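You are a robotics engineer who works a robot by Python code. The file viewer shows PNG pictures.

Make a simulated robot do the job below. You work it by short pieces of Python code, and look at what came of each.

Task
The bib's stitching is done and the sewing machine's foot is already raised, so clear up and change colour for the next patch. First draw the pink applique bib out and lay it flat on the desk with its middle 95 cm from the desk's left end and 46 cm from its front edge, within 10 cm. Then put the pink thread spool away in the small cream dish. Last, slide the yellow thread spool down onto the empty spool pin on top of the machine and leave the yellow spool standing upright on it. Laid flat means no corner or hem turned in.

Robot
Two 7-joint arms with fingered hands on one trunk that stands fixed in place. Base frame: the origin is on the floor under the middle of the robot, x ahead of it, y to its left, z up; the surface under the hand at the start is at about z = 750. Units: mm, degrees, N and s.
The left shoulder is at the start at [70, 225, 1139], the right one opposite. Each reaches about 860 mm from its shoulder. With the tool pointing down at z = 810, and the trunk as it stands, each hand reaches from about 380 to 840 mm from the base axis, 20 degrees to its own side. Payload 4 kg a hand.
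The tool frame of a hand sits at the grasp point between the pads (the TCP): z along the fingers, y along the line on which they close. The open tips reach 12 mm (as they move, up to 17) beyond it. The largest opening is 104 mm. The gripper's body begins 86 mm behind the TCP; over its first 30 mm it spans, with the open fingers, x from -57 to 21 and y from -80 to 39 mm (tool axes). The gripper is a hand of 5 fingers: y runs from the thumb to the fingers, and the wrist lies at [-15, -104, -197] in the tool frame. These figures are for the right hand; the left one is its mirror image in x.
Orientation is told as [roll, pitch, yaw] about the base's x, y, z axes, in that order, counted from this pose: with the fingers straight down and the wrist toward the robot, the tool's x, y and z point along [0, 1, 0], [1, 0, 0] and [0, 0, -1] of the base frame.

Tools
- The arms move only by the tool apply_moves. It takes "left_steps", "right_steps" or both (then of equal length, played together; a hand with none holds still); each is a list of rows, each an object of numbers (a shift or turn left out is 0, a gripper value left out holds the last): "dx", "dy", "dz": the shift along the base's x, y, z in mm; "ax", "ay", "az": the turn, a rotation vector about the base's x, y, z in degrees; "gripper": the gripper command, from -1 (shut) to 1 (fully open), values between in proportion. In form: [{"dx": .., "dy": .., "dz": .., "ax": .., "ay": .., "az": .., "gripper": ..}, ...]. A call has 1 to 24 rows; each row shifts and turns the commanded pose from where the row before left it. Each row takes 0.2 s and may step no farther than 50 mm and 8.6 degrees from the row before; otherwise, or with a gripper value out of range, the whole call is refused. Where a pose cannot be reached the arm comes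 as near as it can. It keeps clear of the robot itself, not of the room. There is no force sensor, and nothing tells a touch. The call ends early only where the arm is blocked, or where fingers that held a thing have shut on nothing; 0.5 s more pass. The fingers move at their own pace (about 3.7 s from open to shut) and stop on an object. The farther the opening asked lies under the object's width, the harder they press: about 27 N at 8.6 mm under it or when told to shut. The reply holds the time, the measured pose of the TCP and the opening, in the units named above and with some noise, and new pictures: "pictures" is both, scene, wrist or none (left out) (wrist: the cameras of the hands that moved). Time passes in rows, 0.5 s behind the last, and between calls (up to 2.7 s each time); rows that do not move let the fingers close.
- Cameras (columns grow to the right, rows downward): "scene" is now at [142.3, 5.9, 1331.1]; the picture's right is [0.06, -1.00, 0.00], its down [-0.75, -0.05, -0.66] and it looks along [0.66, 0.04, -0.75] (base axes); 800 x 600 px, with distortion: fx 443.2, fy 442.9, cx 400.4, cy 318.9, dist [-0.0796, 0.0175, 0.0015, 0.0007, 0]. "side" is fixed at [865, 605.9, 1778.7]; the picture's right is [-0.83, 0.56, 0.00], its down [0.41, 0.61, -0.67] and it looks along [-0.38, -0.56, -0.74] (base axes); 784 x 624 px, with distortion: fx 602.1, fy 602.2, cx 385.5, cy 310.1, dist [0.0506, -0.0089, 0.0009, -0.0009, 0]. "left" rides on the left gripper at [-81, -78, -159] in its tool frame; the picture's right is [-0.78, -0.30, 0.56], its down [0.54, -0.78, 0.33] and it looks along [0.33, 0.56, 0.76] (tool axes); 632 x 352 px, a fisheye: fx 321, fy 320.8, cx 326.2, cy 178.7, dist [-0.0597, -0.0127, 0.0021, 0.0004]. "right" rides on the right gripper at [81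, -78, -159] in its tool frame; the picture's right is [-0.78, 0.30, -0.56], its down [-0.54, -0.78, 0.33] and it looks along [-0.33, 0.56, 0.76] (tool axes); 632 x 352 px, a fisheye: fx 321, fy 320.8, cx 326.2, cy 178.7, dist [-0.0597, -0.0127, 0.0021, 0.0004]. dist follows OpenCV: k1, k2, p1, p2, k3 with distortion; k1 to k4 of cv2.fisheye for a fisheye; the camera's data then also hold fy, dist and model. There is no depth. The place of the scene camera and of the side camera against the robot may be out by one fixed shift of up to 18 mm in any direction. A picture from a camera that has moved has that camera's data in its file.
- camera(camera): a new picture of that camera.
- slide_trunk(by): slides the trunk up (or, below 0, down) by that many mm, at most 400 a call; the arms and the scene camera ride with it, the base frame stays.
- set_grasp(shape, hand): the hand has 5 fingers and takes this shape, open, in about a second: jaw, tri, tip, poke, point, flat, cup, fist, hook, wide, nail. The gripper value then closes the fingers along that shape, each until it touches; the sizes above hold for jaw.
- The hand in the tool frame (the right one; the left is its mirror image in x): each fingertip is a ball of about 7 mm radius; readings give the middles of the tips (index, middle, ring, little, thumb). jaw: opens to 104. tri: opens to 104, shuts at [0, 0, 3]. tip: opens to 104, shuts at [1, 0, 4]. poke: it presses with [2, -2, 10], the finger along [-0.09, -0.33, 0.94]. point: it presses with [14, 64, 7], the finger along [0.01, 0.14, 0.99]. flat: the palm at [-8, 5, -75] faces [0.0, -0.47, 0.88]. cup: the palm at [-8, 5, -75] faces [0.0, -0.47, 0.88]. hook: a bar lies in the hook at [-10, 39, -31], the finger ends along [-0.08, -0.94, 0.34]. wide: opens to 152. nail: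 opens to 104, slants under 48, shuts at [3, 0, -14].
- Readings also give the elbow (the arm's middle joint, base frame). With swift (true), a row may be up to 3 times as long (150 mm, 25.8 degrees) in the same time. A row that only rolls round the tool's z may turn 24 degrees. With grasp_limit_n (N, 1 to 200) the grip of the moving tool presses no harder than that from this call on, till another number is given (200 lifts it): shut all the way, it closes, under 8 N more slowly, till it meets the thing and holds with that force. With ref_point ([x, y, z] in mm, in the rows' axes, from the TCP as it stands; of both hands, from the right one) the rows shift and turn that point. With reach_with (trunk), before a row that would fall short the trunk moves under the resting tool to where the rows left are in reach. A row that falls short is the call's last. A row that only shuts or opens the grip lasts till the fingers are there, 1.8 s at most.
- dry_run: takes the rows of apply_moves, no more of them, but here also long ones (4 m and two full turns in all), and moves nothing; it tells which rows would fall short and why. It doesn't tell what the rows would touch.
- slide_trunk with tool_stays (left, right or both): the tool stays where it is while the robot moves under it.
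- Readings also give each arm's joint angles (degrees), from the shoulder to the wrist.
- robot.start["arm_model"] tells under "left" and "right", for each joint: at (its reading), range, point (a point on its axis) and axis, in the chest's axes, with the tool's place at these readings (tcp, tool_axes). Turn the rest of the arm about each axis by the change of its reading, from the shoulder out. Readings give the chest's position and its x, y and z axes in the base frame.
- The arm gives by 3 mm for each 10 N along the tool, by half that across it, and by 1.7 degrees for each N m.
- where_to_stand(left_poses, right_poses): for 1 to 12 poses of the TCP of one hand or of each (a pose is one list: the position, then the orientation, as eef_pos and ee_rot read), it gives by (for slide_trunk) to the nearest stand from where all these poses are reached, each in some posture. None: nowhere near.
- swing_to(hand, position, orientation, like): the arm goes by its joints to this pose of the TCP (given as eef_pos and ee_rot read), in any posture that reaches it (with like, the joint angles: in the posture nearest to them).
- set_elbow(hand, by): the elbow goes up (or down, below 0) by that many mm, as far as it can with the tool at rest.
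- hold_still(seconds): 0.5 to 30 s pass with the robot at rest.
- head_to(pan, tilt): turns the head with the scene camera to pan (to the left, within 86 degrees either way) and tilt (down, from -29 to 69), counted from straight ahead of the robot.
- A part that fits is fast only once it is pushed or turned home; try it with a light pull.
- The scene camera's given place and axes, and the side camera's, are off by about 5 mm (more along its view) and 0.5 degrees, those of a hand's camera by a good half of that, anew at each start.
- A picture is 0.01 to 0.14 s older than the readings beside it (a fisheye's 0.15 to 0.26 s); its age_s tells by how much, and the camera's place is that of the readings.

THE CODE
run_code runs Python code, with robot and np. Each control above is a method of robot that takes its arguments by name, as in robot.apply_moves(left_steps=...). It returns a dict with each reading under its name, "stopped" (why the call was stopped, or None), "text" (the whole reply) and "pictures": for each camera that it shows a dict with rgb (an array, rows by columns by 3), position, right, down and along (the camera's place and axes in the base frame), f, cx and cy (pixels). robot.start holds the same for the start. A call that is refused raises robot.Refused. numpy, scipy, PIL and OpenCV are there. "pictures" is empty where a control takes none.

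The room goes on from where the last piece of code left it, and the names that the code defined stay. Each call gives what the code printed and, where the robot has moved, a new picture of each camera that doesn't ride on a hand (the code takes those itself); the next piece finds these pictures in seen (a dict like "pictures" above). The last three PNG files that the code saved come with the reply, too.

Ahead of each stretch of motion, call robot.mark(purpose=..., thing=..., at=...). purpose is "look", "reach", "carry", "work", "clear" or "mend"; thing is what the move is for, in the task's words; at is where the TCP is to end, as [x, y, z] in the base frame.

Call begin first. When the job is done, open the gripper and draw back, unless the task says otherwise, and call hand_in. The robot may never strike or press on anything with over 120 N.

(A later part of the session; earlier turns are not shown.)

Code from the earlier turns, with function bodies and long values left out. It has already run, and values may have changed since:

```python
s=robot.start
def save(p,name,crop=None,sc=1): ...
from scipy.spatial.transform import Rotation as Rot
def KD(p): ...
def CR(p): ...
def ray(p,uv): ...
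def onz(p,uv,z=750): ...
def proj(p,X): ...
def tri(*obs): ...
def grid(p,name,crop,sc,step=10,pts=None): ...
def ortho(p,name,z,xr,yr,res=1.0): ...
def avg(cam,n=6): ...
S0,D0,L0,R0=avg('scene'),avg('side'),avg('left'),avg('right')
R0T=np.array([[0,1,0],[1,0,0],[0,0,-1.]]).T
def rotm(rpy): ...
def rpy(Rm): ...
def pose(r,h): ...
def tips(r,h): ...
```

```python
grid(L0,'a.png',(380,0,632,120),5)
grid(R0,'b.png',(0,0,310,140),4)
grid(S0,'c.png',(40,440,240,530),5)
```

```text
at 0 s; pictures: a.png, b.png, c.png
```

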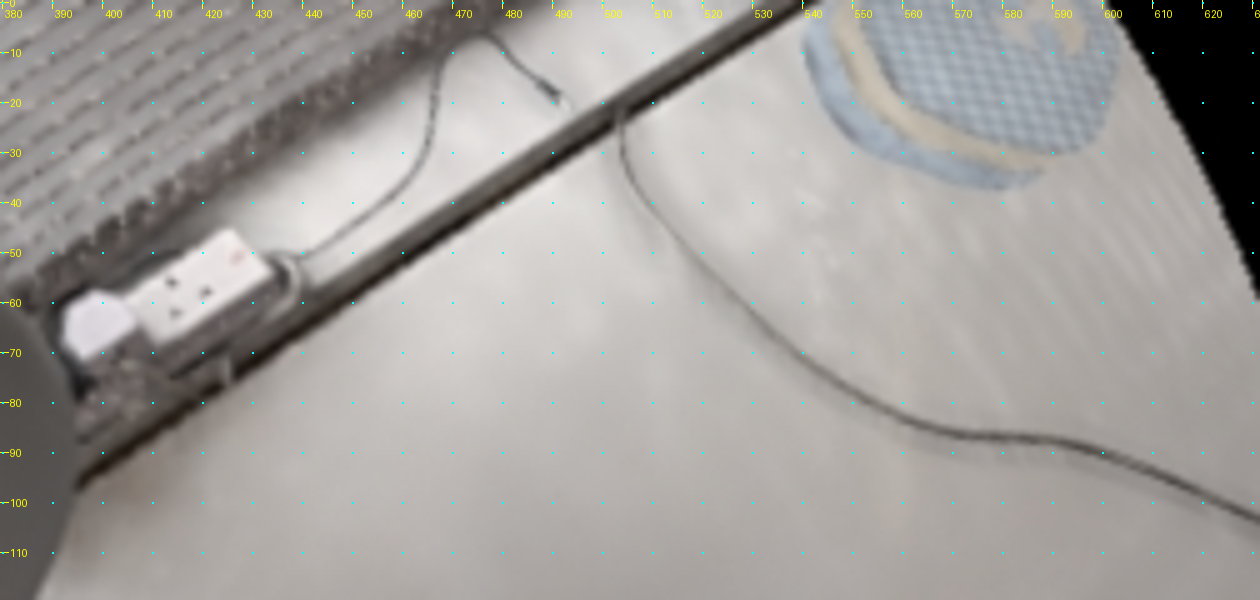

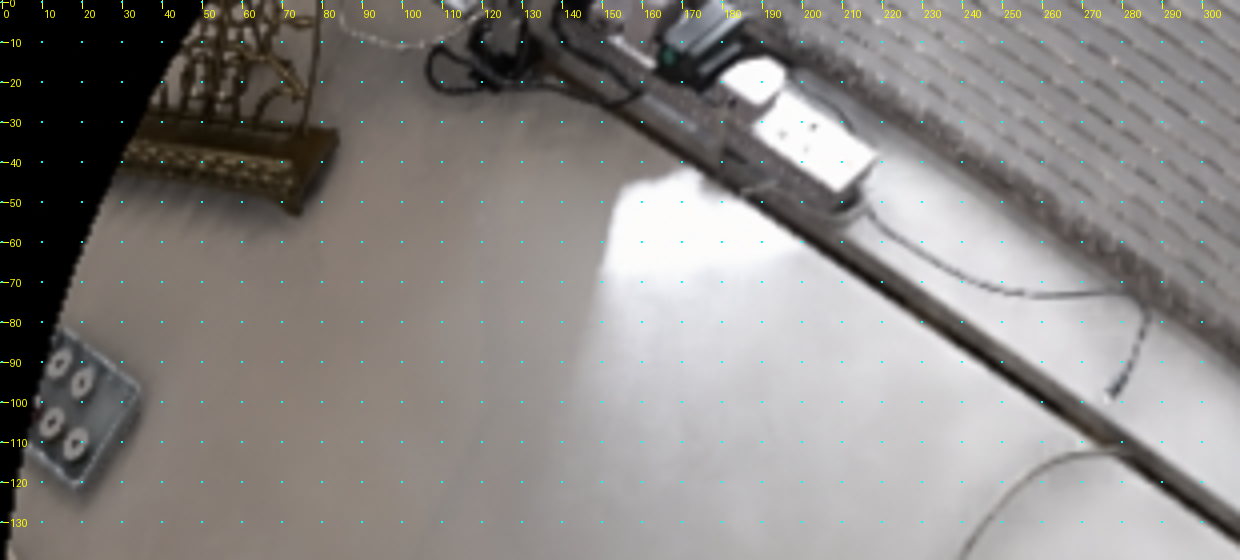

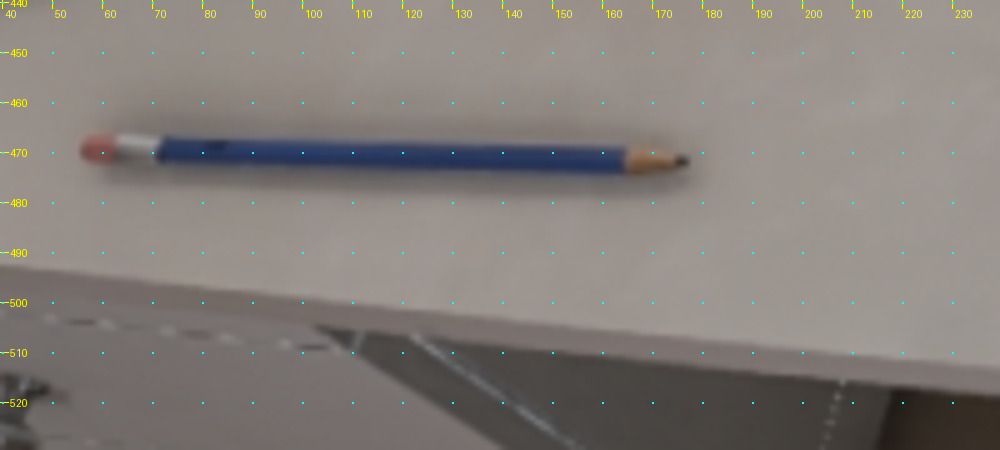

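```python
from scipy.optimize import least_squares
S0['n']='scene';D0['n']='side';L0['n']='left';R0['n']='right'
OBS={
'pink':[(S0,(252.5,349.4)),(D0,(436.7,489.6)),(L0,(485.2,277.2)),(R0,(11.3,177.4))],
'yel':[(S0,(270.9,409.6)),(D0,(461.8,437.4)),(L0,(526.8,305)),(R0,(5.6,233.8))],
'gdot':[(S0,(415.8,385)),(D0,(392.3,355.6)),(L0,(602.2,236.6))],
'pinb':[(S0,(606.3,240)),(D0,(310,235.3)),(R0,(190,332.6))],
'pint':[(S0,(625.3,193)),(D0,(307.4,211.5)),(R0,(200.5,340))],
'hc':[(S0,(403.5,226)),(D0,(369,306)),(L0,(605,180)),(R0,(42.5,223.5))],
'b1':[(S0,(210.1,300.3)),(D0,(420.3,600.9)),(L0,(415.8,256.5)),(R0,(18.2,110.2))],
'b2':[(S0,(192.4,300.7)),(D0,(434.4,618.7)),(L0,(404.2,264.4)),(R0,(12.2,105))],
'b3':[(S0,(175.1,301.1)),(L0,(392.7,272))],
'b4':[(S0,(198.9,288)),(L0,(399.2,252)),(R0,(20,94.8))],
'b5':[(S0,(181.9,288.6)),(L0,(387.9,259.7)),(R0,(14.2,90))],
'ptip':[(S0,(177,471.8)),(D0,(536.8,475))],
'per':[(S0,(59.3,469.3)),(D0,(614.2,550.8))],
'sock':[(S0,(383.9,153.7)),(L0,(413.9,56)),(R0,(202.8,31.2))],
'plug':[(S0,(501,168.5)),(L0,(489.3,18)),(R0,(278.5,96.8))],
}
tr,tl=tips(s,'right'),tips(s,'left')
FIX=[(D0,(281.5,143),tr[4],1.5),(D0,(212.5,169.3),tr[0],1.5),(D0,(445,356.5),tl[2],2),(D0,(459,353.5),tl[3],2),(D0,(435.5,348.5),tl[1],2)]
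ZP={'ptip':(753.7,2),'per':(753.7,2)}
CAMS=['scene','side','left','right']
CAL=np.zeros(27)
def cor(p,c=None):
    c=CAL if c is None else c
    i=CAMS.index(p['n']); v=c[6*i:6*i+6]; Rm=CR(p)
    U,_,Vt=np.linalg.svd(Rm); Rm=U@Vt
    q=dict(p); q['position']=np.array(p['position'])+Rm@v[:3]+(c[24:27] if i<2 else 0)
    R2=Rm@Rot.from_rotvec(np.radians(v[3:])).as_matrix()
    q['right'],q['down'],q['along']=R2.T
    return q
def bundle():
    global CAL,PT
    names=list(OBS); X0=np.concatenate([tri(*[(cor(p),uv) for p,uv in OBS[n]])[0] for n in names])
    def res(x):
        c=x[:27]; X=x[27:].reshape(-1,3); r=[]; cc={}
        def C(p):
            if id(p) not in cc: cc[id(p)]=cor(p,c)
            return cc[id(p)]
        for n,P in zip(names,X):
            for p,uv in OBS[n]: r+=list((proj(C(p),P)-uv)/p.get('sig',0.4))
            if n in ZP: r.append((P[2]-ZP[n][0])/ZP[n][1])
        for p,uv,P,sg in FIX: r+=list((proj(C(p),P)-uv)/sg)
        sg=np.array([3,3,5,.35,.35,.35]*2+[2,2,3,.2,.2,.2]*2+[8,8,8])
        return np.array(r+list(c/sg))
    o=least_squares(res,np.concatenate([CAL,X0]),loss='soft_l1',f_scale=2)
    CAL=o.x[:27]; PT=dict(zip(names,o.x[27:].reshape(-1,3)))
    print('cost',o.cost,len(o.fun)); print(CAL[:24].reshape(4,6),CAL[24:])
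    for n in names: print(n,PT[n],[np.round(np.linalg.norm(proj(cor(p),PT[n])-uv),1).item() for p,uv in OBS[n]])
bundle()
S,D,Lc,Rc=cor(S0),cor(D0),cor(L0),cor(R0)
print('front edge',onz(S,(40,492.5)),onz(S,(230,512.5)),onz(D,(551,460)),onz(D,(629,544)))
print('left end',onz(S,(59,156)),onz(S,(20,189)))
ortho(Lc,'a.png',800,(340,640),(-80,300),0.4)
ortho(S,'b.png',750,(250,1350),(-300,1200),1.3)
grid(S0,'c.png',(0,130,140,240),7)
```

```text
cost 13.85011939439621 133
[[-2.62  1.61 -1.39 -0.02 -0.31  0.  ]
 [-3.24 -0.11  0.15 -0.06 -0.03 -0.19]
 [-0.33 -0.31  0.96 -0.08  0.01 -0.08]
 [-0.71  0.19  5.21  0.09  0.18 -0.05]] [ 4.82  4.47 -4.55]
pink [533.46 266.47 792.97] [0.2, 0.1, 0.1, 0.3]
yel [433.43 211.54 793.25] [0.2, 0.1, 0.2, 0.4]
gdot [454.63  15.27 843.19] [0.3, 0.2, 0.4]
pinb [ 512.17 -172.96 1043.23] [0.2, 0.2, 0.3]
pint [ 512.12 -172.85 1099.15] [0.3, 0.2, 0.4]
hc [ 518.77   36.18 1044.18] [0.6, 0.2, 0.3, 0.3]
b1 [656.34 388.23 765.56] [0.1, 0.1, 0.2, 0.1]
b2 [653.24 420.44 765.6 ] [0.1, 0.1, 0.2, 0.2]
b3 [651.06 452.91 764.73] [0.1, 0.2]
b4 [686.07 420.52 765.02] [0.2, 0.3, 0.2]
b5 [682.92 452.74 764.88] [0.1, 0.2, 0.3]
ptip [351.1  331.53 753.85] [0.1, 0.1]
per [338.91 501.38 753.85] [0.1, 0.1]
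sock [1139.24  121.09  791.32] [0.1, 0.2, 0.2]
plug [1118.01 -161.48  773.34] [0.4, 0.6, 0.5]
front edge [306.47 514.23 750.  ] [306.17 243.88 750.  ] [305.82 323.11 750.  ] [307.66 506.74 750.  ]
left end [1191.89 1041.09  750.  ] [1027.03 1046.91  750.  ]
at 0 s; pictures: a.png, b.png, c.png
```

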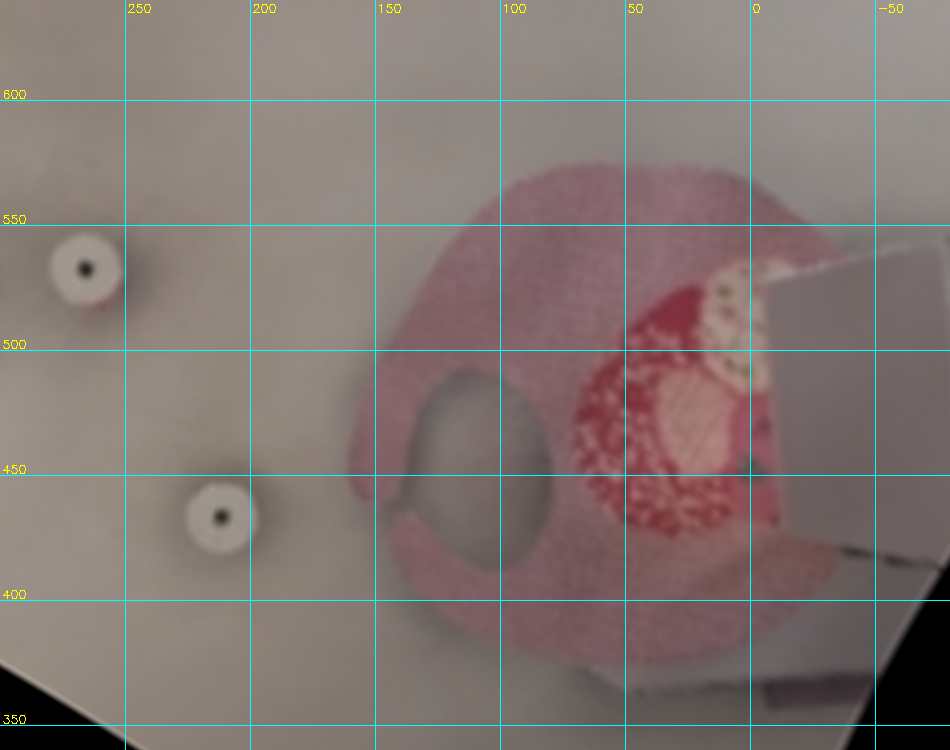

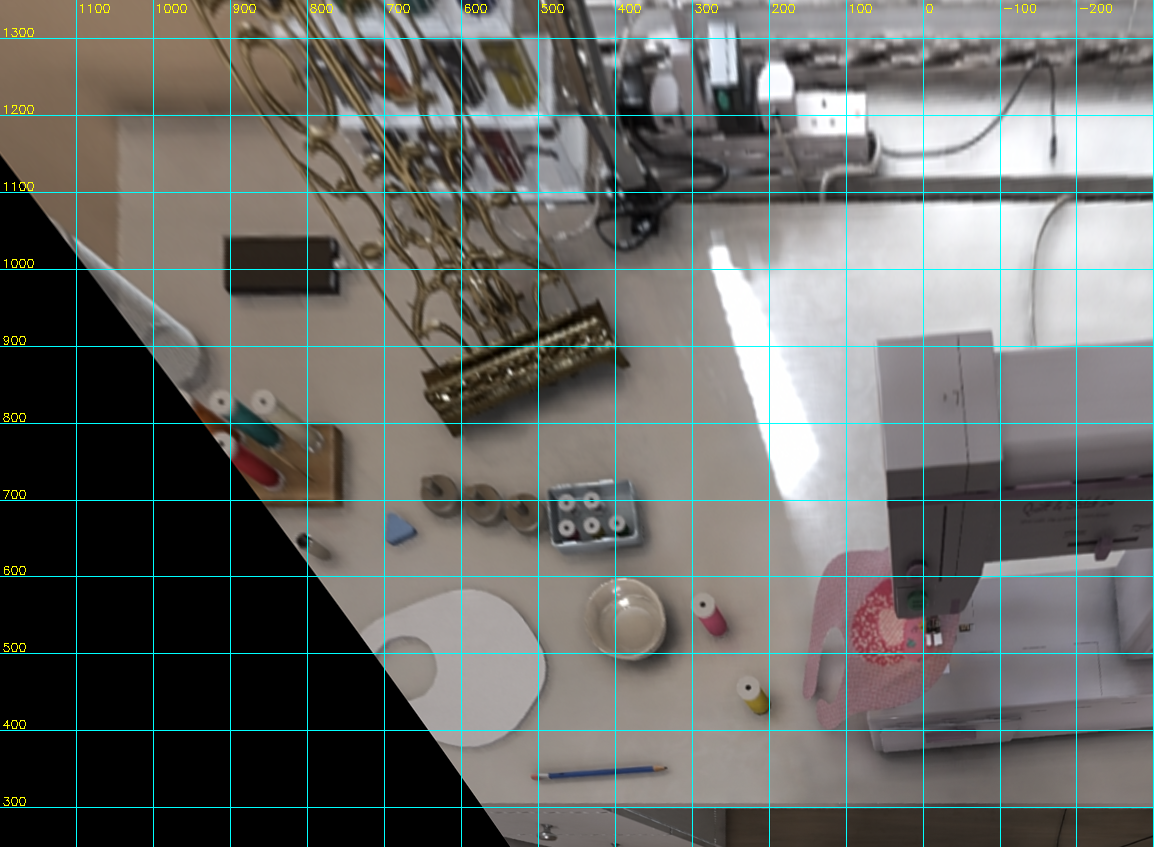

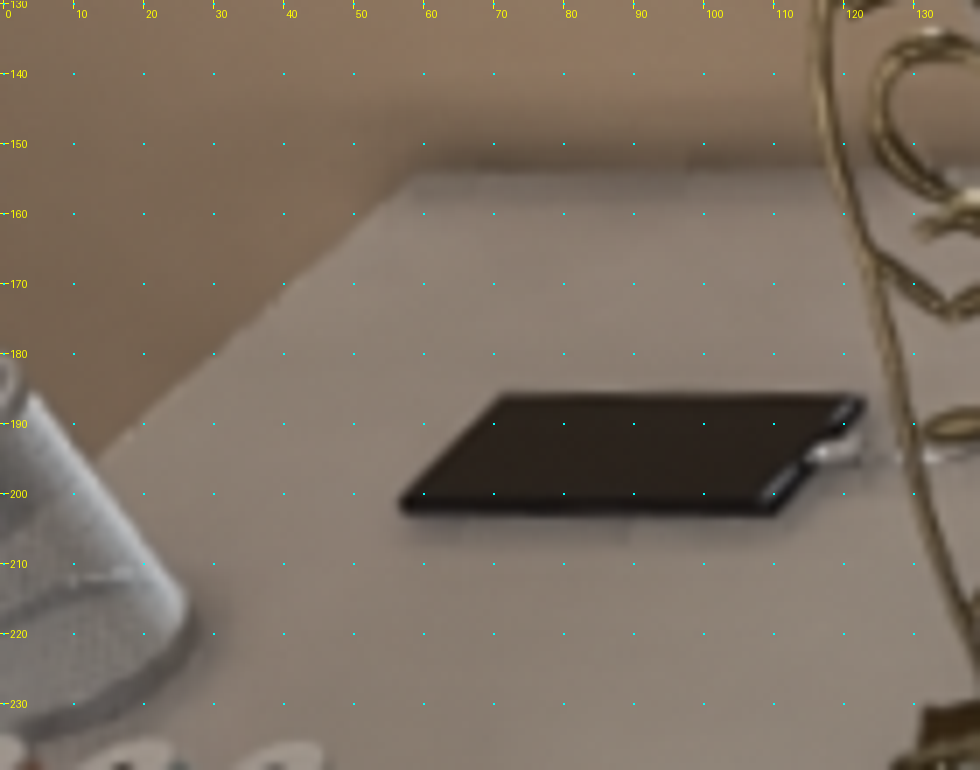

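```python
def dens(pts,step=0.3):
    pts=np.array(pts,float); out=[]
    for a,b in zip(pts[:-1],pts[1:]):
        n=max(2,int(np.linalg.norm(b-a)/step)); out+=list(np.linspace(a,b,n))
    return np.array(out)
def match(p,uv,q,curve,zr=(748,860)):
    zs=np.arange(zr[0],zr[1],0.5); X=np.array([onz(p,uv,z) for z in (zs[0],zs[-1])]); X=np.linspace(X[0],X[1],len(zs))
    u=proj(q,X); d=np.min(np.linalg.norm(u[:,None]-curve[None],axis=2),1)
    idx=[i for i in range(1,len(d)-1) if d[i]<=d[i-1] and d[i]<d[i+1] and d[i]<1.0]
    return [X[i].round(0).tolist() for i in idx]
So=dens([(402,321.5),(397,324),(385,323.3),(372,323),(363,325),(355,329.5),(348,337),(342,347),(336,363),(330,381),(324,398),(319,412),(317.3,420),(320,423.3),(325,421.5),(329,413),(333,400),(338,386),(343,377),(349,371),(353,369.7),(357,372),(359.5,380),(359.5,392),(356,405),(350,417),(344,425.5),(339,427),(335,424.5),(331,423),(327,427),(325.7,435),(328,444),(333,449),(340,448.5),(347,443),(357,438),(372,435.5),(390,434),(408,432),(422,427),(434,418),(444,407),(450,394),(455,378),(457,367)])
Lo=[(595,192),(588,191.5),(581,191),(575,192),(570,195),(565,199),(560,202.5),(553,208),(547,216),(543,228),(541.7,242),(541,258),(541.5,272),(544,282),(548,286.3),(553,283),(552,268),(553,256),(561,251),(570,254),(577,264),(578,275),(574,283),(566,285),(558,283),(555,287),(560,294),(570,296.5),(580,294.5),(590,290),(600,282),(610,270),(617,255)]
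for uv in Lo: print(uv,match(Lc,uv,S,So))
print('bed FL', onz(S,(373,441),838),onz(S,(376,470),760),onz(S,(376,470),750))
print('bed left side',onz(D,(405,400),750),onz(D,(431,384),750),onz(D,(405,400),760))
print('bed back',onz(S,(480,343.5),838),onz(S,(570,344),838))
print('foot',tri((S,(435,383)),(D,(387.5,346.5))))
print('lamp',tri((D,(322,342)),(Lc,(250,30))))
for z in (1180,1200,1220): print(z,[onz(D,u,z).round() for u in ((267,430),(397,420),(335,483))],[onz(Lc,u,z).round() for u in ((395,90),(268,100),(360,150))])
```

```text
(595, 192) []
(588, 191.5) []
(581, 191) []
(575, 192) []
(570, 195) []
(565, 199) [[568.0, 45.0, 831.0]]
(560, 202.5) [[569.0, 58.0, 827.0]]
(553, 208) [[569.0, 77.0, 827.0]]
(547, 216) [[564.0, 97.0, 828.0]]
(543, 228) [[549.0, 116.0, 821.0]]
(541.7, 242) [[533.0, 121.0, 750.0], [529.0, 129.0, 804.0]]
(541, 258) [[503.0, 142.0, 774.0]]
(541.5, 272) [[476.0, 152.0, 754.0]]
(544, 282) [[453.0, 156.0, 750.0]]
(548, 286.3) [[440.0, 152.0, 754.0], [440.0, 152.0, 754.0], [440.0, 152.0, 756.0], [440.0, 152.0, 757.0], [440.0, 153.0, 762.0]]
(553, 283) [[439.0, 138.0, 748.0], [440.0, 140.0, 765.0], [441.0, 144.0, 796.0]]
(552, 268) [[470.0, 130.0, 781.0], [470.0, 135.0, 811.0]]
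(553, 256) [[490.0, 120.0, 798.0], [489.0, 126.0, 833.0]]
(561, 251) [[488.0, 97.0, 784.0], [488.0, 104.0, 821.0]]
(570, 254) [[471.0, 93.0, 840.0], [471.0, 94.0, 842.0]]
(577, 264) [[445.0, 88.0, 834.0]]
(578, 275) [[419.0, 80.0, 762.0], [424.0, 93.0, 826.0]]
(574, 283) [[410.0, 97.0, 768.0], [413.0, 104.0, 807.0]]
(566, 285) [[419.0, 118.0, 786.0], [422.0, 124.0, 823.0], [425.0, 128.0, 850.0]]
(558, 283) [[433.0, 130.0, 766.0], [434.0, 133.0, 788.0], [436.0, 137.0, 818.0]]
(555, 287) [[429.0, 138.0, 757.0], [430.0, 140.0, 774.0], [431.0, 143.0, 799.0]]
(560, 294) [[407.0, 134.0, 754.0], [407.0, 134.0, 754.0], [413.0, 141.0, 811.0]]
(570, 296.5) [[390.0, 118.0, 777.0], [396.0, 125.0, 818.0], [398.0, 127.0, 836.0], [400.0, 130.0, 854.0]]
(580, 294.5) [[384.0, 101.0, 806.0], [389.0, 109.0, 848.0]]
(590, 290) [[381.0, 83.0, 834.0]]
(600, 282) [[382.0, 59.0, 844.0]]
(610, 270) [[387.0, 28.0, 844.0]]
(617, 255) [[401.0, 0.0, 844.0]]
bed FL [376.35  62.77 838.  ] [372.47  62.5  760.  ] [376.49  63.38 750.  ]
bed left side [455.79  63.53 750.  ] [388.57  61.38 750.  ] [459.86  68.85 760.  ]
bed back [531.48 -70.97 838.  ] [ 538.37 -198.02  838.  ]
foot (array([453.5,  -6.9, 849.5]), [2.1, 2.1])
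lamp (array([ 725.3,  287.6, 1347. ]), [0.1, 0.1])
1180 [array([ 782.,  238., 1180.]), array([ 654.,  309., 1180.]), array([ 752.,  336., 1180.])] [array([ 722.,  226., 1180.]), array([ 860.,  388., 1180.]), array([ 680.,  295., 1180.])]
1200 [array([ 785.,  251., 1200.]), array([ 661.,  319., 1200.]), array([ 756.,  345., 1200.])] [array([ 703.,  226., 1200.]), array([ 832.,  376., 1200.]), array([ 665.,  289., 1200.])]
1220 [array([ 788.,  263., 1220.]), array([ 669.,  329., 1220.]), array([ 760.,  354., 1220.])] [array([ 685.,  225., 1220.]), array([ 804.,  364., 1220.]), array([ 650.,  284., 1220.])]
at 0 s; pictures: none, as the robot has not moved
```

```python
from scipy.interpolate import PchipInterpolator, CubicSpline
CMD={h:[*pose(s,h),1.0] for h in ('left','right')}
def G(w): return float(np.clip(w/52-1,-1,1))
def plan(h,wps,n=None,v=32,w=6,start=None,ease=True):
    p0,Ra,g0=start or CMD[h]
    P=[p0];Q=[np.zeros(3)];Gs=[g0]
    for p,o,g in wps:
        P.append(np.array(p,float))
        Q.append(Q[-1] if o is None else Rot.from_matrix((rotm(o) if np.ndim(o)==1 else o)@Ra.T).as_rotvec())
        Gs.append(Gs[-1] if g is None else g)
    P,Q,Gs=map(np.array,(P,Q,Gs))
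    d=np.maximum(np.maximum(np.linalg.norm(np.diff(P,axis=0),axis=1)/v,np.degrees(np.linalg.norm(np.diff(Q,axis=0),axis=1))/w),1e-2)
    t=np.r_[0,np.cumsum(d)]
    n=n or int(min(24,max(2,np.ceil(t[-1]*1.25+1))))
    k=(np.arange(n)+.5)/n; sp=np.minimum(1,np.minimum(k,1-k)/0.2+0.1) if ease else np.ones(n)
    tt=np.r_[0,np.cumsum(sp)]/sp.sum()*t[-1]
    p=PchipInterpolator(t,P)(tt); q=PchipInterpolator(t,Q)(tt); g=np.interp(tt,t,Gs)
    rows=[]
    for i in range(1,n+1):
        dp=p[i]-p[i-1]; a=(Rot.from_rotvec(q[i])*Rot.from_rotvec(q[i-1]).inv()).as_rotvec(degrees=True)
        rows.append(dict(dx=float(dp[0]),dy=float(dp[1]),dz=float(dp[2]),ax=float(a[0]),ay=float(a[1]),az=float(a[2]),gripper=float(np.clip(g[i],-1,1))))
    return rows,[P[-1],Rot.from_rotvec(Q[-1]).as_matrix()@Ra,float(Gs[-1])]
def rep(r,hs=('left',)):
    print('stopped',r['stopped'],'clock',r['clock'],'chest',r['chest position'])
    for h in hs: print(h,r[h+'_eef_pos'],r[h+'_ee_rot'],'w',r[h+'_gripper_width'],'q',r[h+'_joint angles'],'elbow',r[h+'_elbow'],'\n  cmd',CMD[h][0],rpy(CMD[h][1]),'tips',r[h+'_fingertips'])
def go(h,wps,n=None,v=32,w=6,ease=True,**kw):
    global last
    rows,end=plan(h,wps,n,v,w,ease=ease)
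    last=robot.apply_moves(**{h+'_steps':rows},**kw); CMD[h]=end; rep(last,(h,))
    if last['stopped']: print(last['text'])
    return last
W1=[((540,195,1140),(0,10,4),G(90)),((575,110,950),(0,32,12),G(66)),((588,91,850),(0,40,15),G(60))]
rows,e=plan('left',W1); print(len(rows)); print(robot.dry_run(left_steps=rows)['text'])
for ps in ([[551,81,830,0,40,15],[838,95,764,0,-15,-10]],[[838,95,764,0,-10,-10]],[[838,95,764,0,-20,-10]],[[825,95,764,0,-10,-10]],[[825,95,764,0,-15,-10]],[[512,-173,1140,0,0,-45],[512,-173,1070,0,0,-45],[433,211,778,0,0,-45],[533,266,778,0,0,0]]):
    print(ps,robot.where_to_stand(left_poses=ps)['text'])
```

```text
21
every row is in reach
left fingertips at the last pose, as now bent (base frame): [[630.0, 95.0, 811.0], [626.0, 111.0, 809.0], [625.0, 129.0, 812.0], [630.0, 146.0, 828.0], [542.0, 78.0, 887.0]]
[[551, 81, 830, 0, 40, 15], [838, 95, 764, 0, -15, -10]] by: None
[[838, 95, 764, 0, -10, -10]] by: None
[[838, 95, 764, 0, -20, -10]] by: None
[[825, 95, 764, 0, -10, -10]] by: None
[[825, 95, 764, 0, -15, -10]] by: None
[[512, -173, 1140, 0, 0, -45], [512, -173, 1070, 0, 0, -45], [433, 211, 778, 0, 0, -45], [533, 266, 778, 0, 0, 0]] by: 100.0
at 0 s; pictures: scene, side
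```

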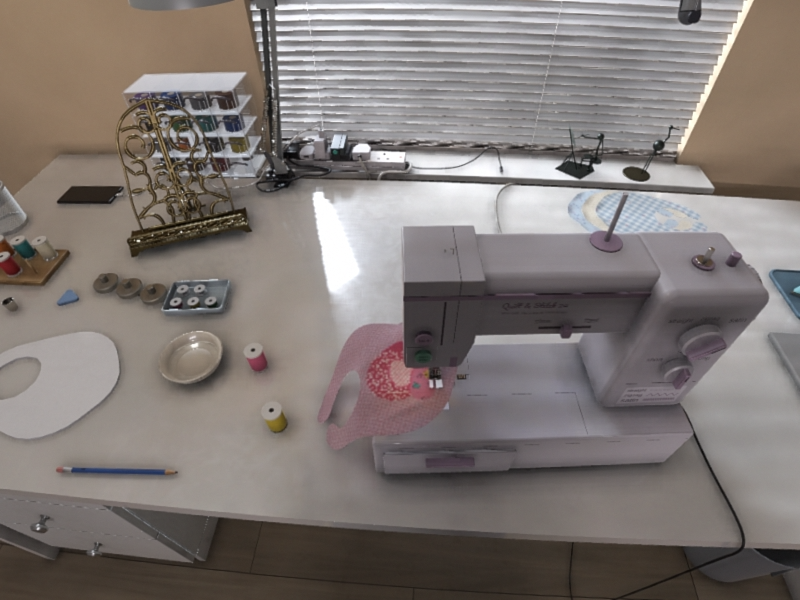

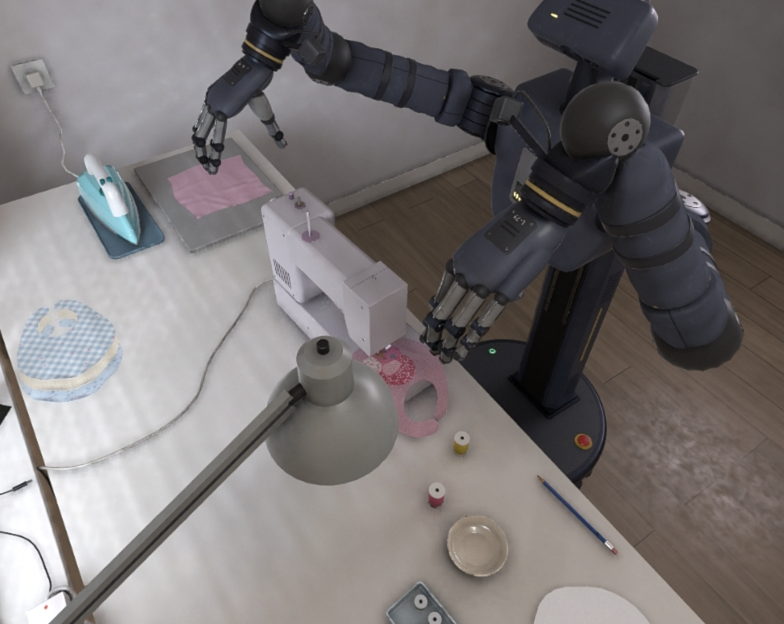

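```python
AM=s['arm_model']
def fk(h,q,chest=(-1.4,-0.1,1138.3)):
    m=AM[h]; Rm=np.eye(3); t=np.zeros(3); pts=[]
    for i in range(7):
        a=np.array(m['axis'][i]); a=a/np.linalg.norm(a); p=np.array(m['point'][i])
        pts.append(Rm@p+t+chest)
        Ri=Rot.from_rotvec(a*np.radians(q[i]-m['at'][i])).as_matrix()
        t=Rm@(p-Ri@p)+t; Rm=Rm@Ri
    return Rm@np.array(m['tcp'])+t+chest, Rm@np.array(m['tool_axes']).T, np.array(pts)
q=np.array(AM['left']['at'])
for e in (2,10,20,30,40,77):
    q2=q.copy(); q2[3]=e; p,Rm,pts=fk('left',q2); print(e,np.linalg.norm(pts[5]-pts[1]))
def ik(h,p,Rm,q0,dz=0):
    rg=np.array(AM[h]['range']); ch=np.array((-1.4,-0.1,1138.3+dz))
    def f(q):
        a,b,_=fk(h,q,ch); return np.r_[a-p,3*Rot.from_matrix(b@Rm.T).as_rotvec(degrees=True),0.01*(q-q0)]
    o=least_squares(f,np.clip(q0,rg[:,0]+.1,rg[:,1]-.1),bounds=(rg[:,0],rg[:,1])); return o.x,np.linalg.norm(o.fun[:6]),fk(h,o.x,ch)[2]
for x in (780,800,820,840):
    for pt in (0,-10,-20,-30,-40):
        print(x,pt,robot.where_to_stand(left_poses=[[x,110,764,0,pt,-10]])['text'],end=' | ')
    print()
```

```text
2 640.5977441725976
10 641.042920704154
20 637.2130093876178
30 628.5383616533918
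40 615.085201039409
77 525.8512432237848
780 0 by: None | 780 -10 by: -200.0 | 780 -20 by: -200.0 | 780 -30 by: -200.0 | 780 -40 by: -300.0 | 
800 0 by: None | 800 -10 by: -200.0 | 800 -20 by: -200.0 | 800 -30 by: -200.0 | 800 -40 by: -300.0 | 
820 0 by: None | 820 -10 by: None | 820 -20 by: -200.0 | 820 -30 by: -200.0 | 820 -40 by: -300.0 | 
840 0 by: None | 840 -10 by: None | 840 -20 by: None | 840 -30 by: -200.0 | 840 -40 by: -300.0 |
at 0 s; pictures: scene, side
```

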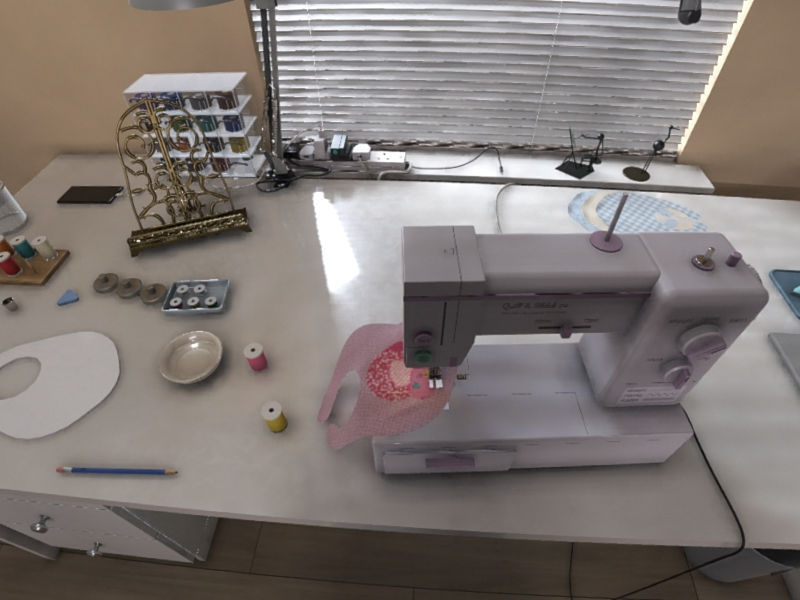

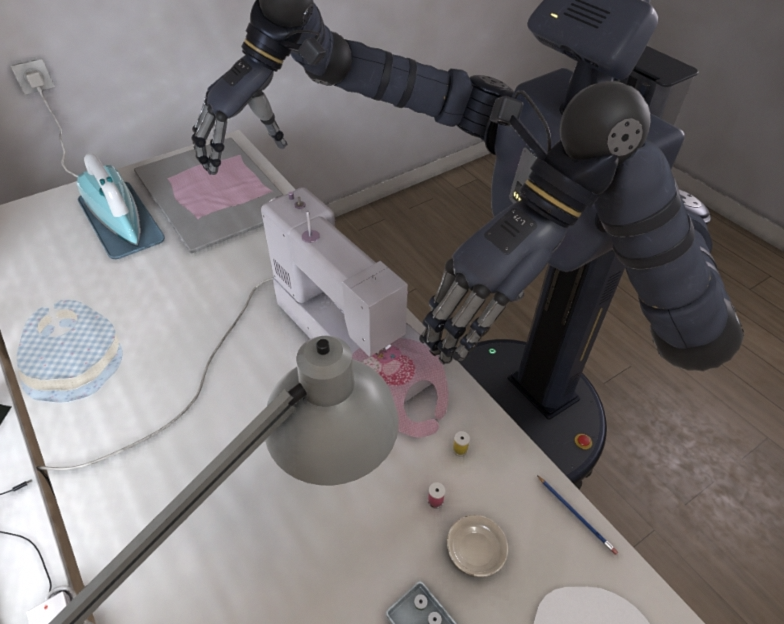

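```python
def longrows(h,wps,start=None):
    p0,Ra,g=start or CMD[h]; rows=[]
    for p,o,*_ in wps:
        p=np.array(p,float); Rb=rotm(o); a=Rot.from_matrix(Rb@Ra.T).as_rotvec(degrees=True); d=p-p0
        rows.append(dict(zip(('dx','dy','dz','ax','ay','az'),map(float,np.r_[d,a])))); p0,Ra=p,Rb
    return rows
def wrist(p,o,h='left'): return np.array(p)+rotm(o)@np.array([15 if h=='left' else -15,-104,-197])
W=W1+[((551,81,830),(0,40,15))]+[((x,100,764+130),(0,-15,-5)) for x in range(780,860,10)]
print(robot.dry_run(left_steps=longrows('left',W))['text'])
print([np.linalg.norm(wrist(w[0],w[1])-(68.4,225,1138.3)).round() for w in W])
```

```text
every row is in reach
left fingertips at the last pose, as now bent (base frame): [[905.0, 88.0, 906.0], [908.0, 105.0, 905.0], [910.0, 122.0, 910.0], [903.0, 137.0, 927.0], [793.0, 104.0, 877.0]]
[np.float64(456.0), np.float64(529.0), np.float64(576.0), np.float64(545.0), np.float64(576.0), np.float64(586.0), np.float64(596.0), np.float64(605.0), np.float64(615.0), np.float64(625.0), np.float64(635.0), np.float64(645.0)]
at 0 s; pictures: scene, side
```

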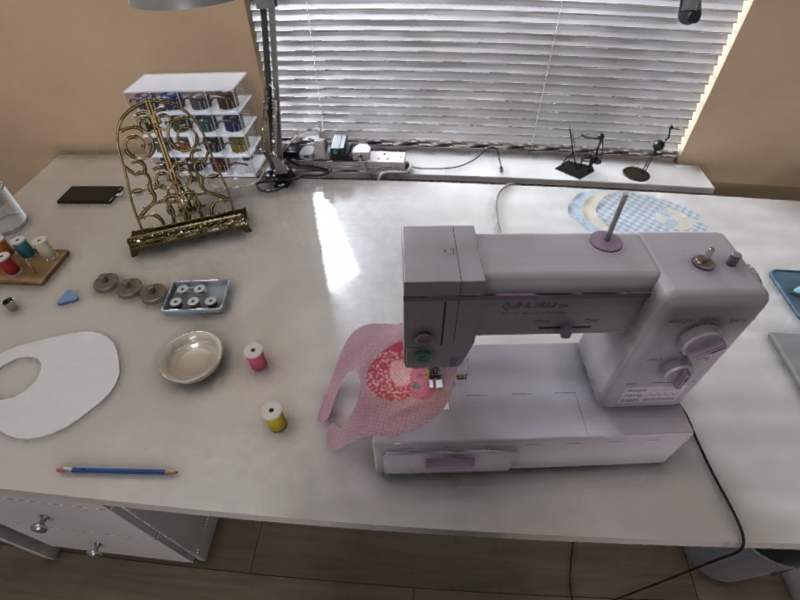

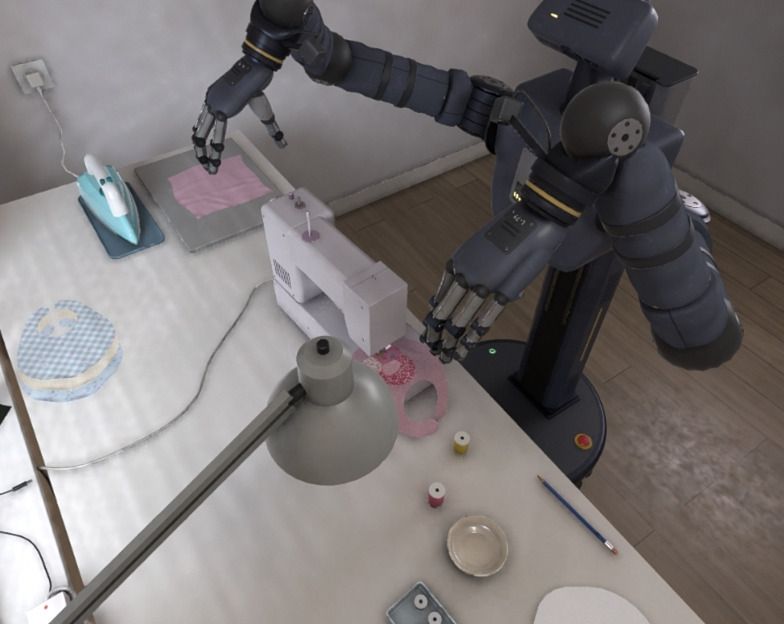

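```python
robot.mark(purpose='reach',thing='pink applique bib',at=[551,81,831])
r=go('left',[((540,195,1140),(0,10,4),G(90)),((578,112,960),(0,32,12),G(66)),((592,92,858),(0,40,15),G(60))])
def snap(c,n=4):
    p=avg(c,n); p['n']=c; return p
L1=snap('left'); S1=snap('scene')
EDGE=np.array([(568,45,831),(569,58,827),(569,77,827),(564,97,828),(549,116,821),(529,129,804),(503,142,774),(476,152,754)])
grid(cor(L1),'a.png',(200,60,632,352),3,step=20,pts=np.r_[EDGE,tips(r,'left')])
grid(cor(S1),'b.png',(280,220,480,460),4,step=20,pts=np.r_[EDGE,tips(r,'left')])
```

```text
stopped None clock 4.6 chest [0.1, -0.5, 1139.3]
left [590.7, 90.8, 856.2] [0.2, 40.2, 15.0] w 60.7 q [79.0, 17.5, -80.7, 59.0, 80.6, -91.6, 55.7] elbow [385.4, 308.3, 1082.1] 
  cmd [592.  92. 858.] [-0. 40. 15.] tips [[-6.8, 38.2, 4.1], [10.7, 36.6, 4.9], [27.5, 38.4, 0.2], [43.3, 40.1, -12.1], [0.3, -37.4, 3.5]]
at 5 s; pictures: scene, side, a.png, b.png
```

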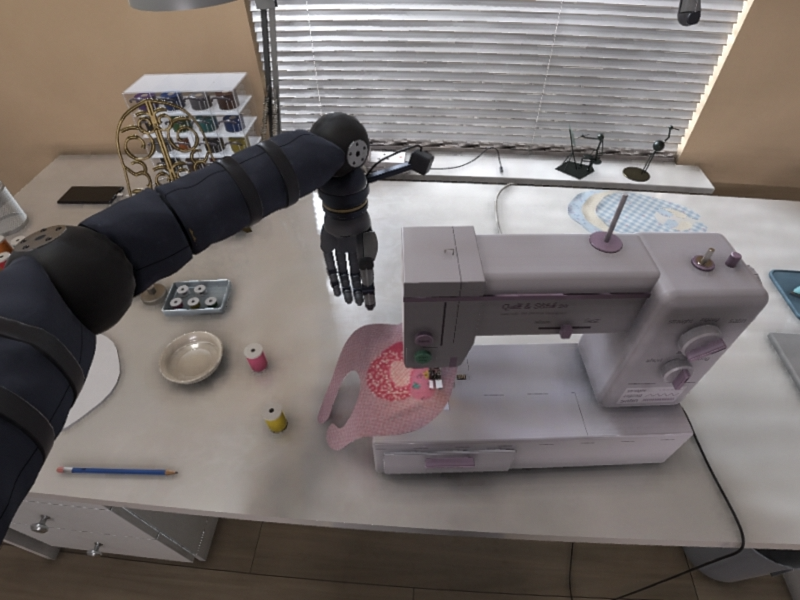

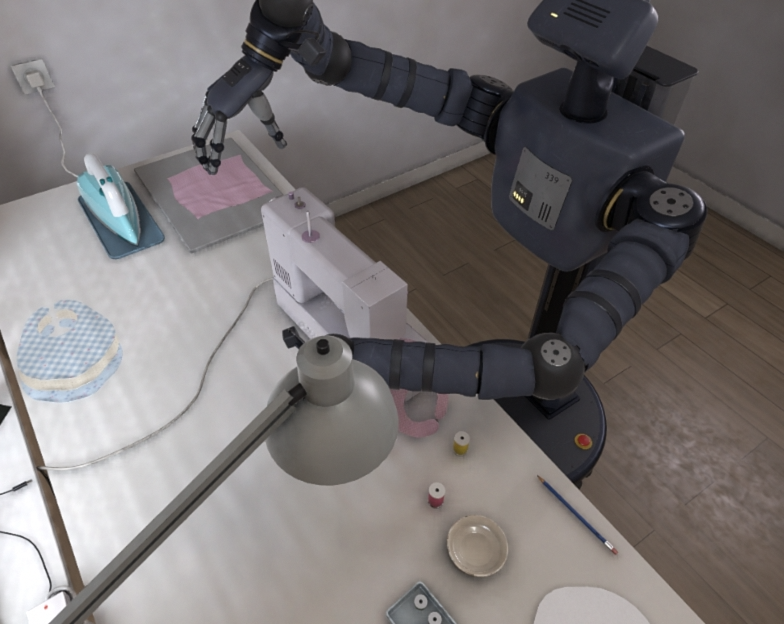

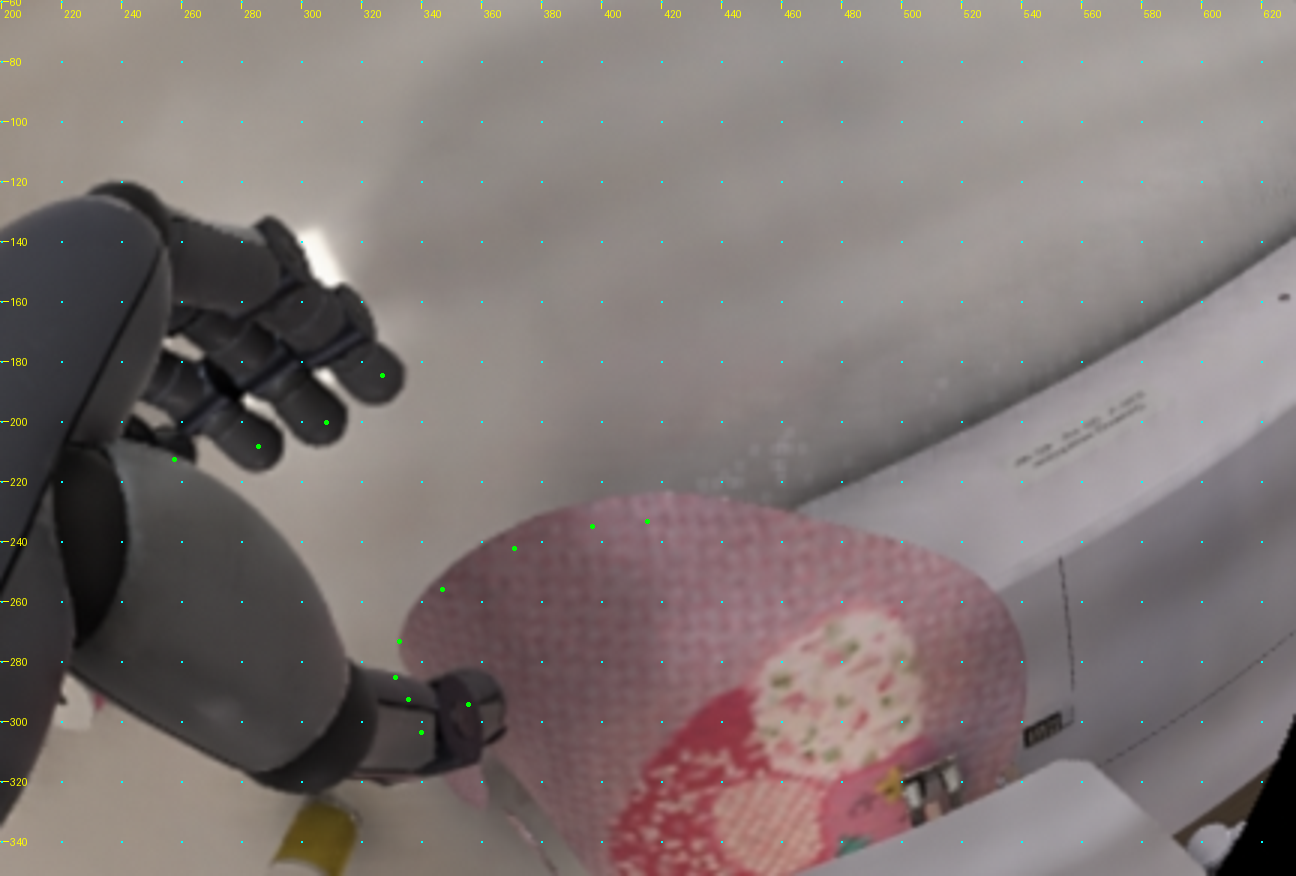

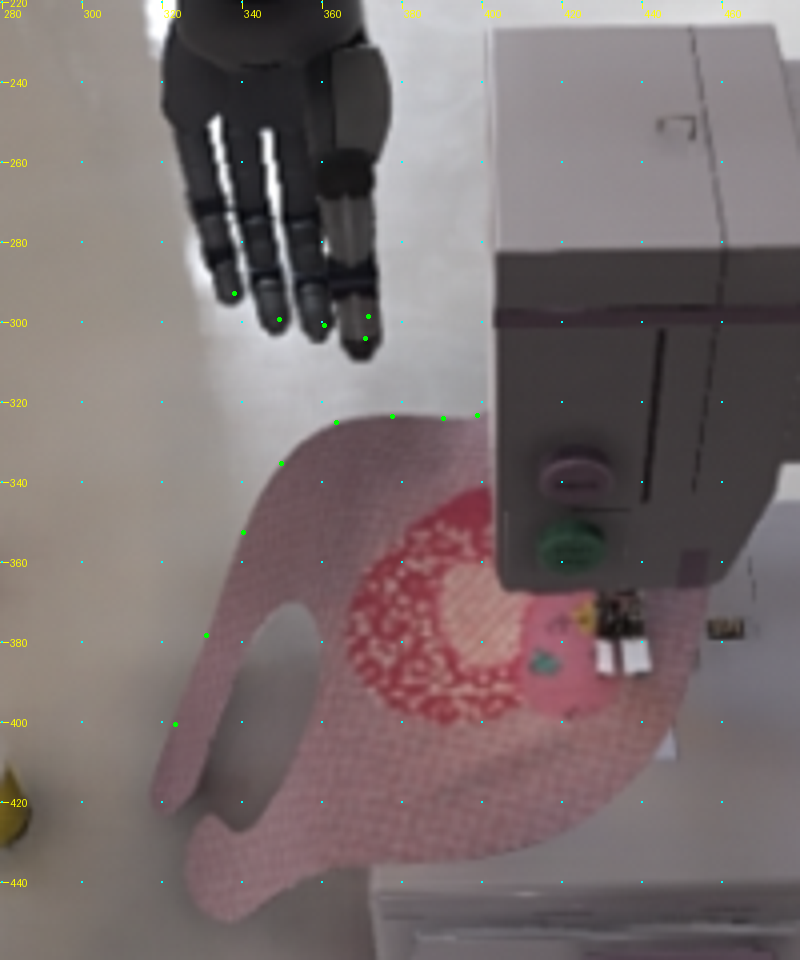

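```python
L1b=snap('left'); print(L1['position'],L1b['position'],L1['along'],L1b['along'])
grid(cor(L1b),'a.png',(280,190,580,352),4,step=10,pts=np.r_[EDGE,[PT['gdot']],[PT['yel']]])
L1o=[(541,285),(538,268),(530,255),(515,245),(495,238),(465,229.5),(440,224.5),(420,223),(400,225),(380,230.5),(360,240.5),(345,252),(335,265),(332.5,277)]
Lod=dens(Lo[:15])
for uv in L1o: print(uv,match(cor(L1b),uv,cor(S1),So[:400]),match(cor(L1b),uv,Lc,Lod))
```

```text
[ 654.5   24.  1029.8] [ 654.5   24.  1029.8] [-0.15  0.31 -0.94] [-0.15  0.31 -0.94]
(541, 285) [] []
(538, 268) [] []
(530, 255) [] []
(515, 245) [] [[537.0, -22.0, 836.0]]
(495, 238) [] [[548.0, -8.0, 835.0]]
(465, 229.5) [] [[562.0, 12.0, 835.0]]
(440, 224.5) [] [[568.0, 27.0, 828.0]]
(420, 223) [[574.0, 40.0, 829.0]] [[570.0, 41.0, 820.0]]
(400, 225) [[574.0, 54.0, 822.0]] [[571.0, 55.0, 816.0]]
(380, 230.5) [[574.0, 69.0, 822.0]] [[571.0, 71.0, 815.0]]
(360, 240.5) [[572.0, 85.0, 824.0]] [[567.0, 88.0, 814.0], [568.0, 88.0, 814.0]]
(345, 252) [[566.0, 98.0, 826.0]] [[542.0, 118.0, 770.0], [544.0, 117.0, 774.0], [545.0, 116.0, 776.0], [545.0, 116.0, 778.0], [546.0, 115.0, 778.0], [546.0, 115.0, 780.0], [547.0, 114.0, 781.0], [547.0, 114.0, 782.0], [548.0, 113.0, 784.0], [548.0, 113.0, 784.0], [550.0, 112.0, 787.0], [551.0, 111.0, 790.0], [554.0, 109.0, 796.0], [555.0, 108.0, 799.0], [555.0, 107.0, 800.0], [556.0, 107.0, 802.0], [556.0, 106.0, 803.0], [557.0, 106.0, 804.0], [558.0, 105.0, 806.0], [559.0, 105.0, 808.0], [559.0, 104.0, 810.0]]
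(335, 265) [[557.0, 110.0, 824.0]] [[551.0, 115.0, 812.0]]
(332.5, 277) [[547.0, 116.0, 823.0]] [[540.0, 123.0, 809.0], [540.0, 122.0, 810.0], [541.0, 121.0, 812.0], [542.0, 121.0, 814.0], [543.0, 120.0, 816.0], [544.0, 119.0, 817.0], [545.0, 118.0, 818.0], [552.0, 112.0, 834.0], [553.0, 111.0, 836.0], [554.0, 110.0, 837.0], [555.0, 109.0, 839.0]]
at 5 s; pictures: a.png
```

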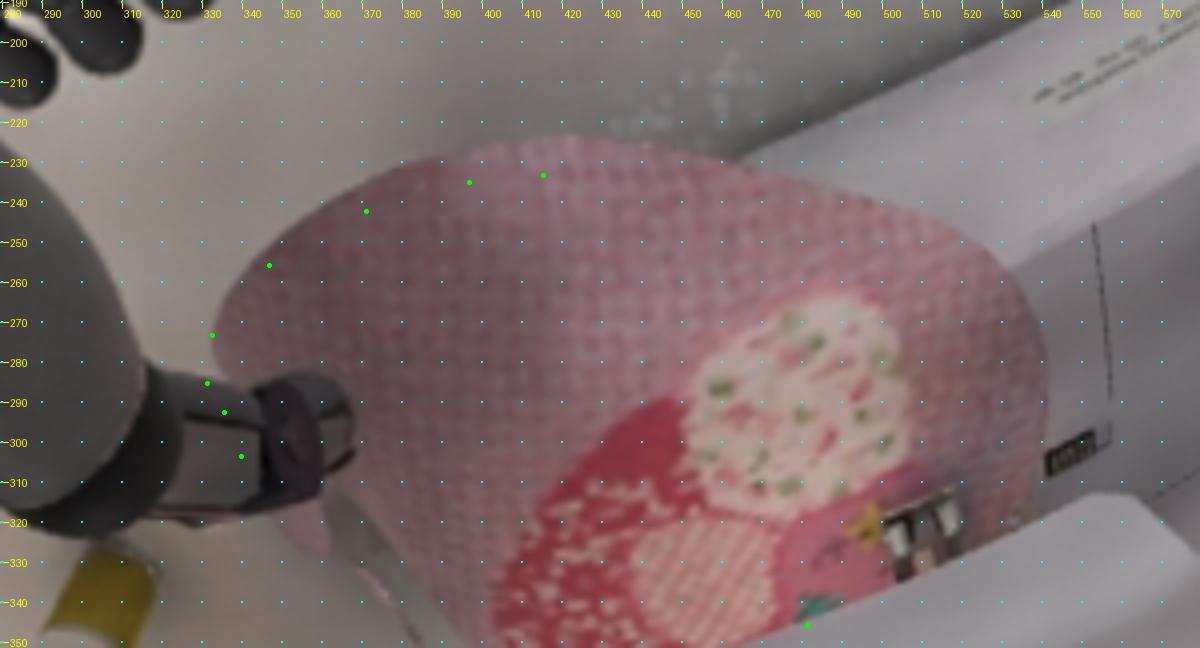

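```python
robot.mark(purpose='reach',thing='pink applique bib',at=[552,81,829])
r=robot.slide_trunk(by=-130,tool_stays='both'); rep(r,('left','right'))
if not r['stopped']:
    r=go('left',[((574,87,831),None,G(60)),((548,80,832),None,G(58))],n=6)
    L2=snap('left'); S2=snap('scene')
    grid(cor(L2),'a.png',(200,60,632,352),3,step=20,pts=tips(r,'left'))
    u=proj(cor(S2),CMD['left'][0]).astype(int)
    grid(cor(S2),'b.png',(u[0]-100,u[1]-100,u[0]+100,u[1]+120),4,step=20,pts=tips(r,'left'))
```

```text
stopped None clock 7.0 chest [0.6, -0.2, 1008.4]
left [592.5, 91.3, 858.6] [0.1, 40.1, 15.1] w 60.7 q [91.2, 17.2, -78.0, 58.9, 87.1, -102.9, 56.8] elbow [391.1, 305.3, 1017.4] 
  cmd [592.  92. 858.] [-0. 40. 15.] tips [[-6.8, 38.2, 4.1], [10.7, 36.6, 4.9], [27.5, 38.4, 0.2], [43.3, 40.1, -12.1], [0.3, -37.4, 3.5]]
right [599.4, -180.9, 1242.3] [0.0, 0.0, 0.1] w 103.7 q [126.8, 16.9, -65.3, 44.2, -108.3, 106.8, -155.5] elbow [323.8, -301.5, 1204.8] 
  cmd [ 599.2 -180.9 1242.5] [ 0.  -0.1  0. ] tips [[6.0, 57.9, 3.6], [-11.1, 59.0, 3.7], [-27.8, 59.1, -1.0], [-43.2, 57.2, -18.7], [-0.5, -59.2, 1.8]]
stopped None clock 8.5 chest [0.4, -0.2, 1008.7]
left [547.0, 79.3, 830.3] [0.1, 40.1, 15.1] w 57.6 q [86.8, 22.2, -77.2, 74.6, 86.8, -101.6, 67.1] elbow [380.7, 331.2, 995.5] 
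  cmd [548.  80. 832.] [-0. 40. 15.] tips [[-5.5, 36.3, 3.7], [11.0, 35.7, 3.9], [26.0, 37.3, -0.7], [42.7, 39.2, -11.5], [-0.4, -37.0, 2.2]]
at 9 s; pictures: scene, side, a.png, b.png
```

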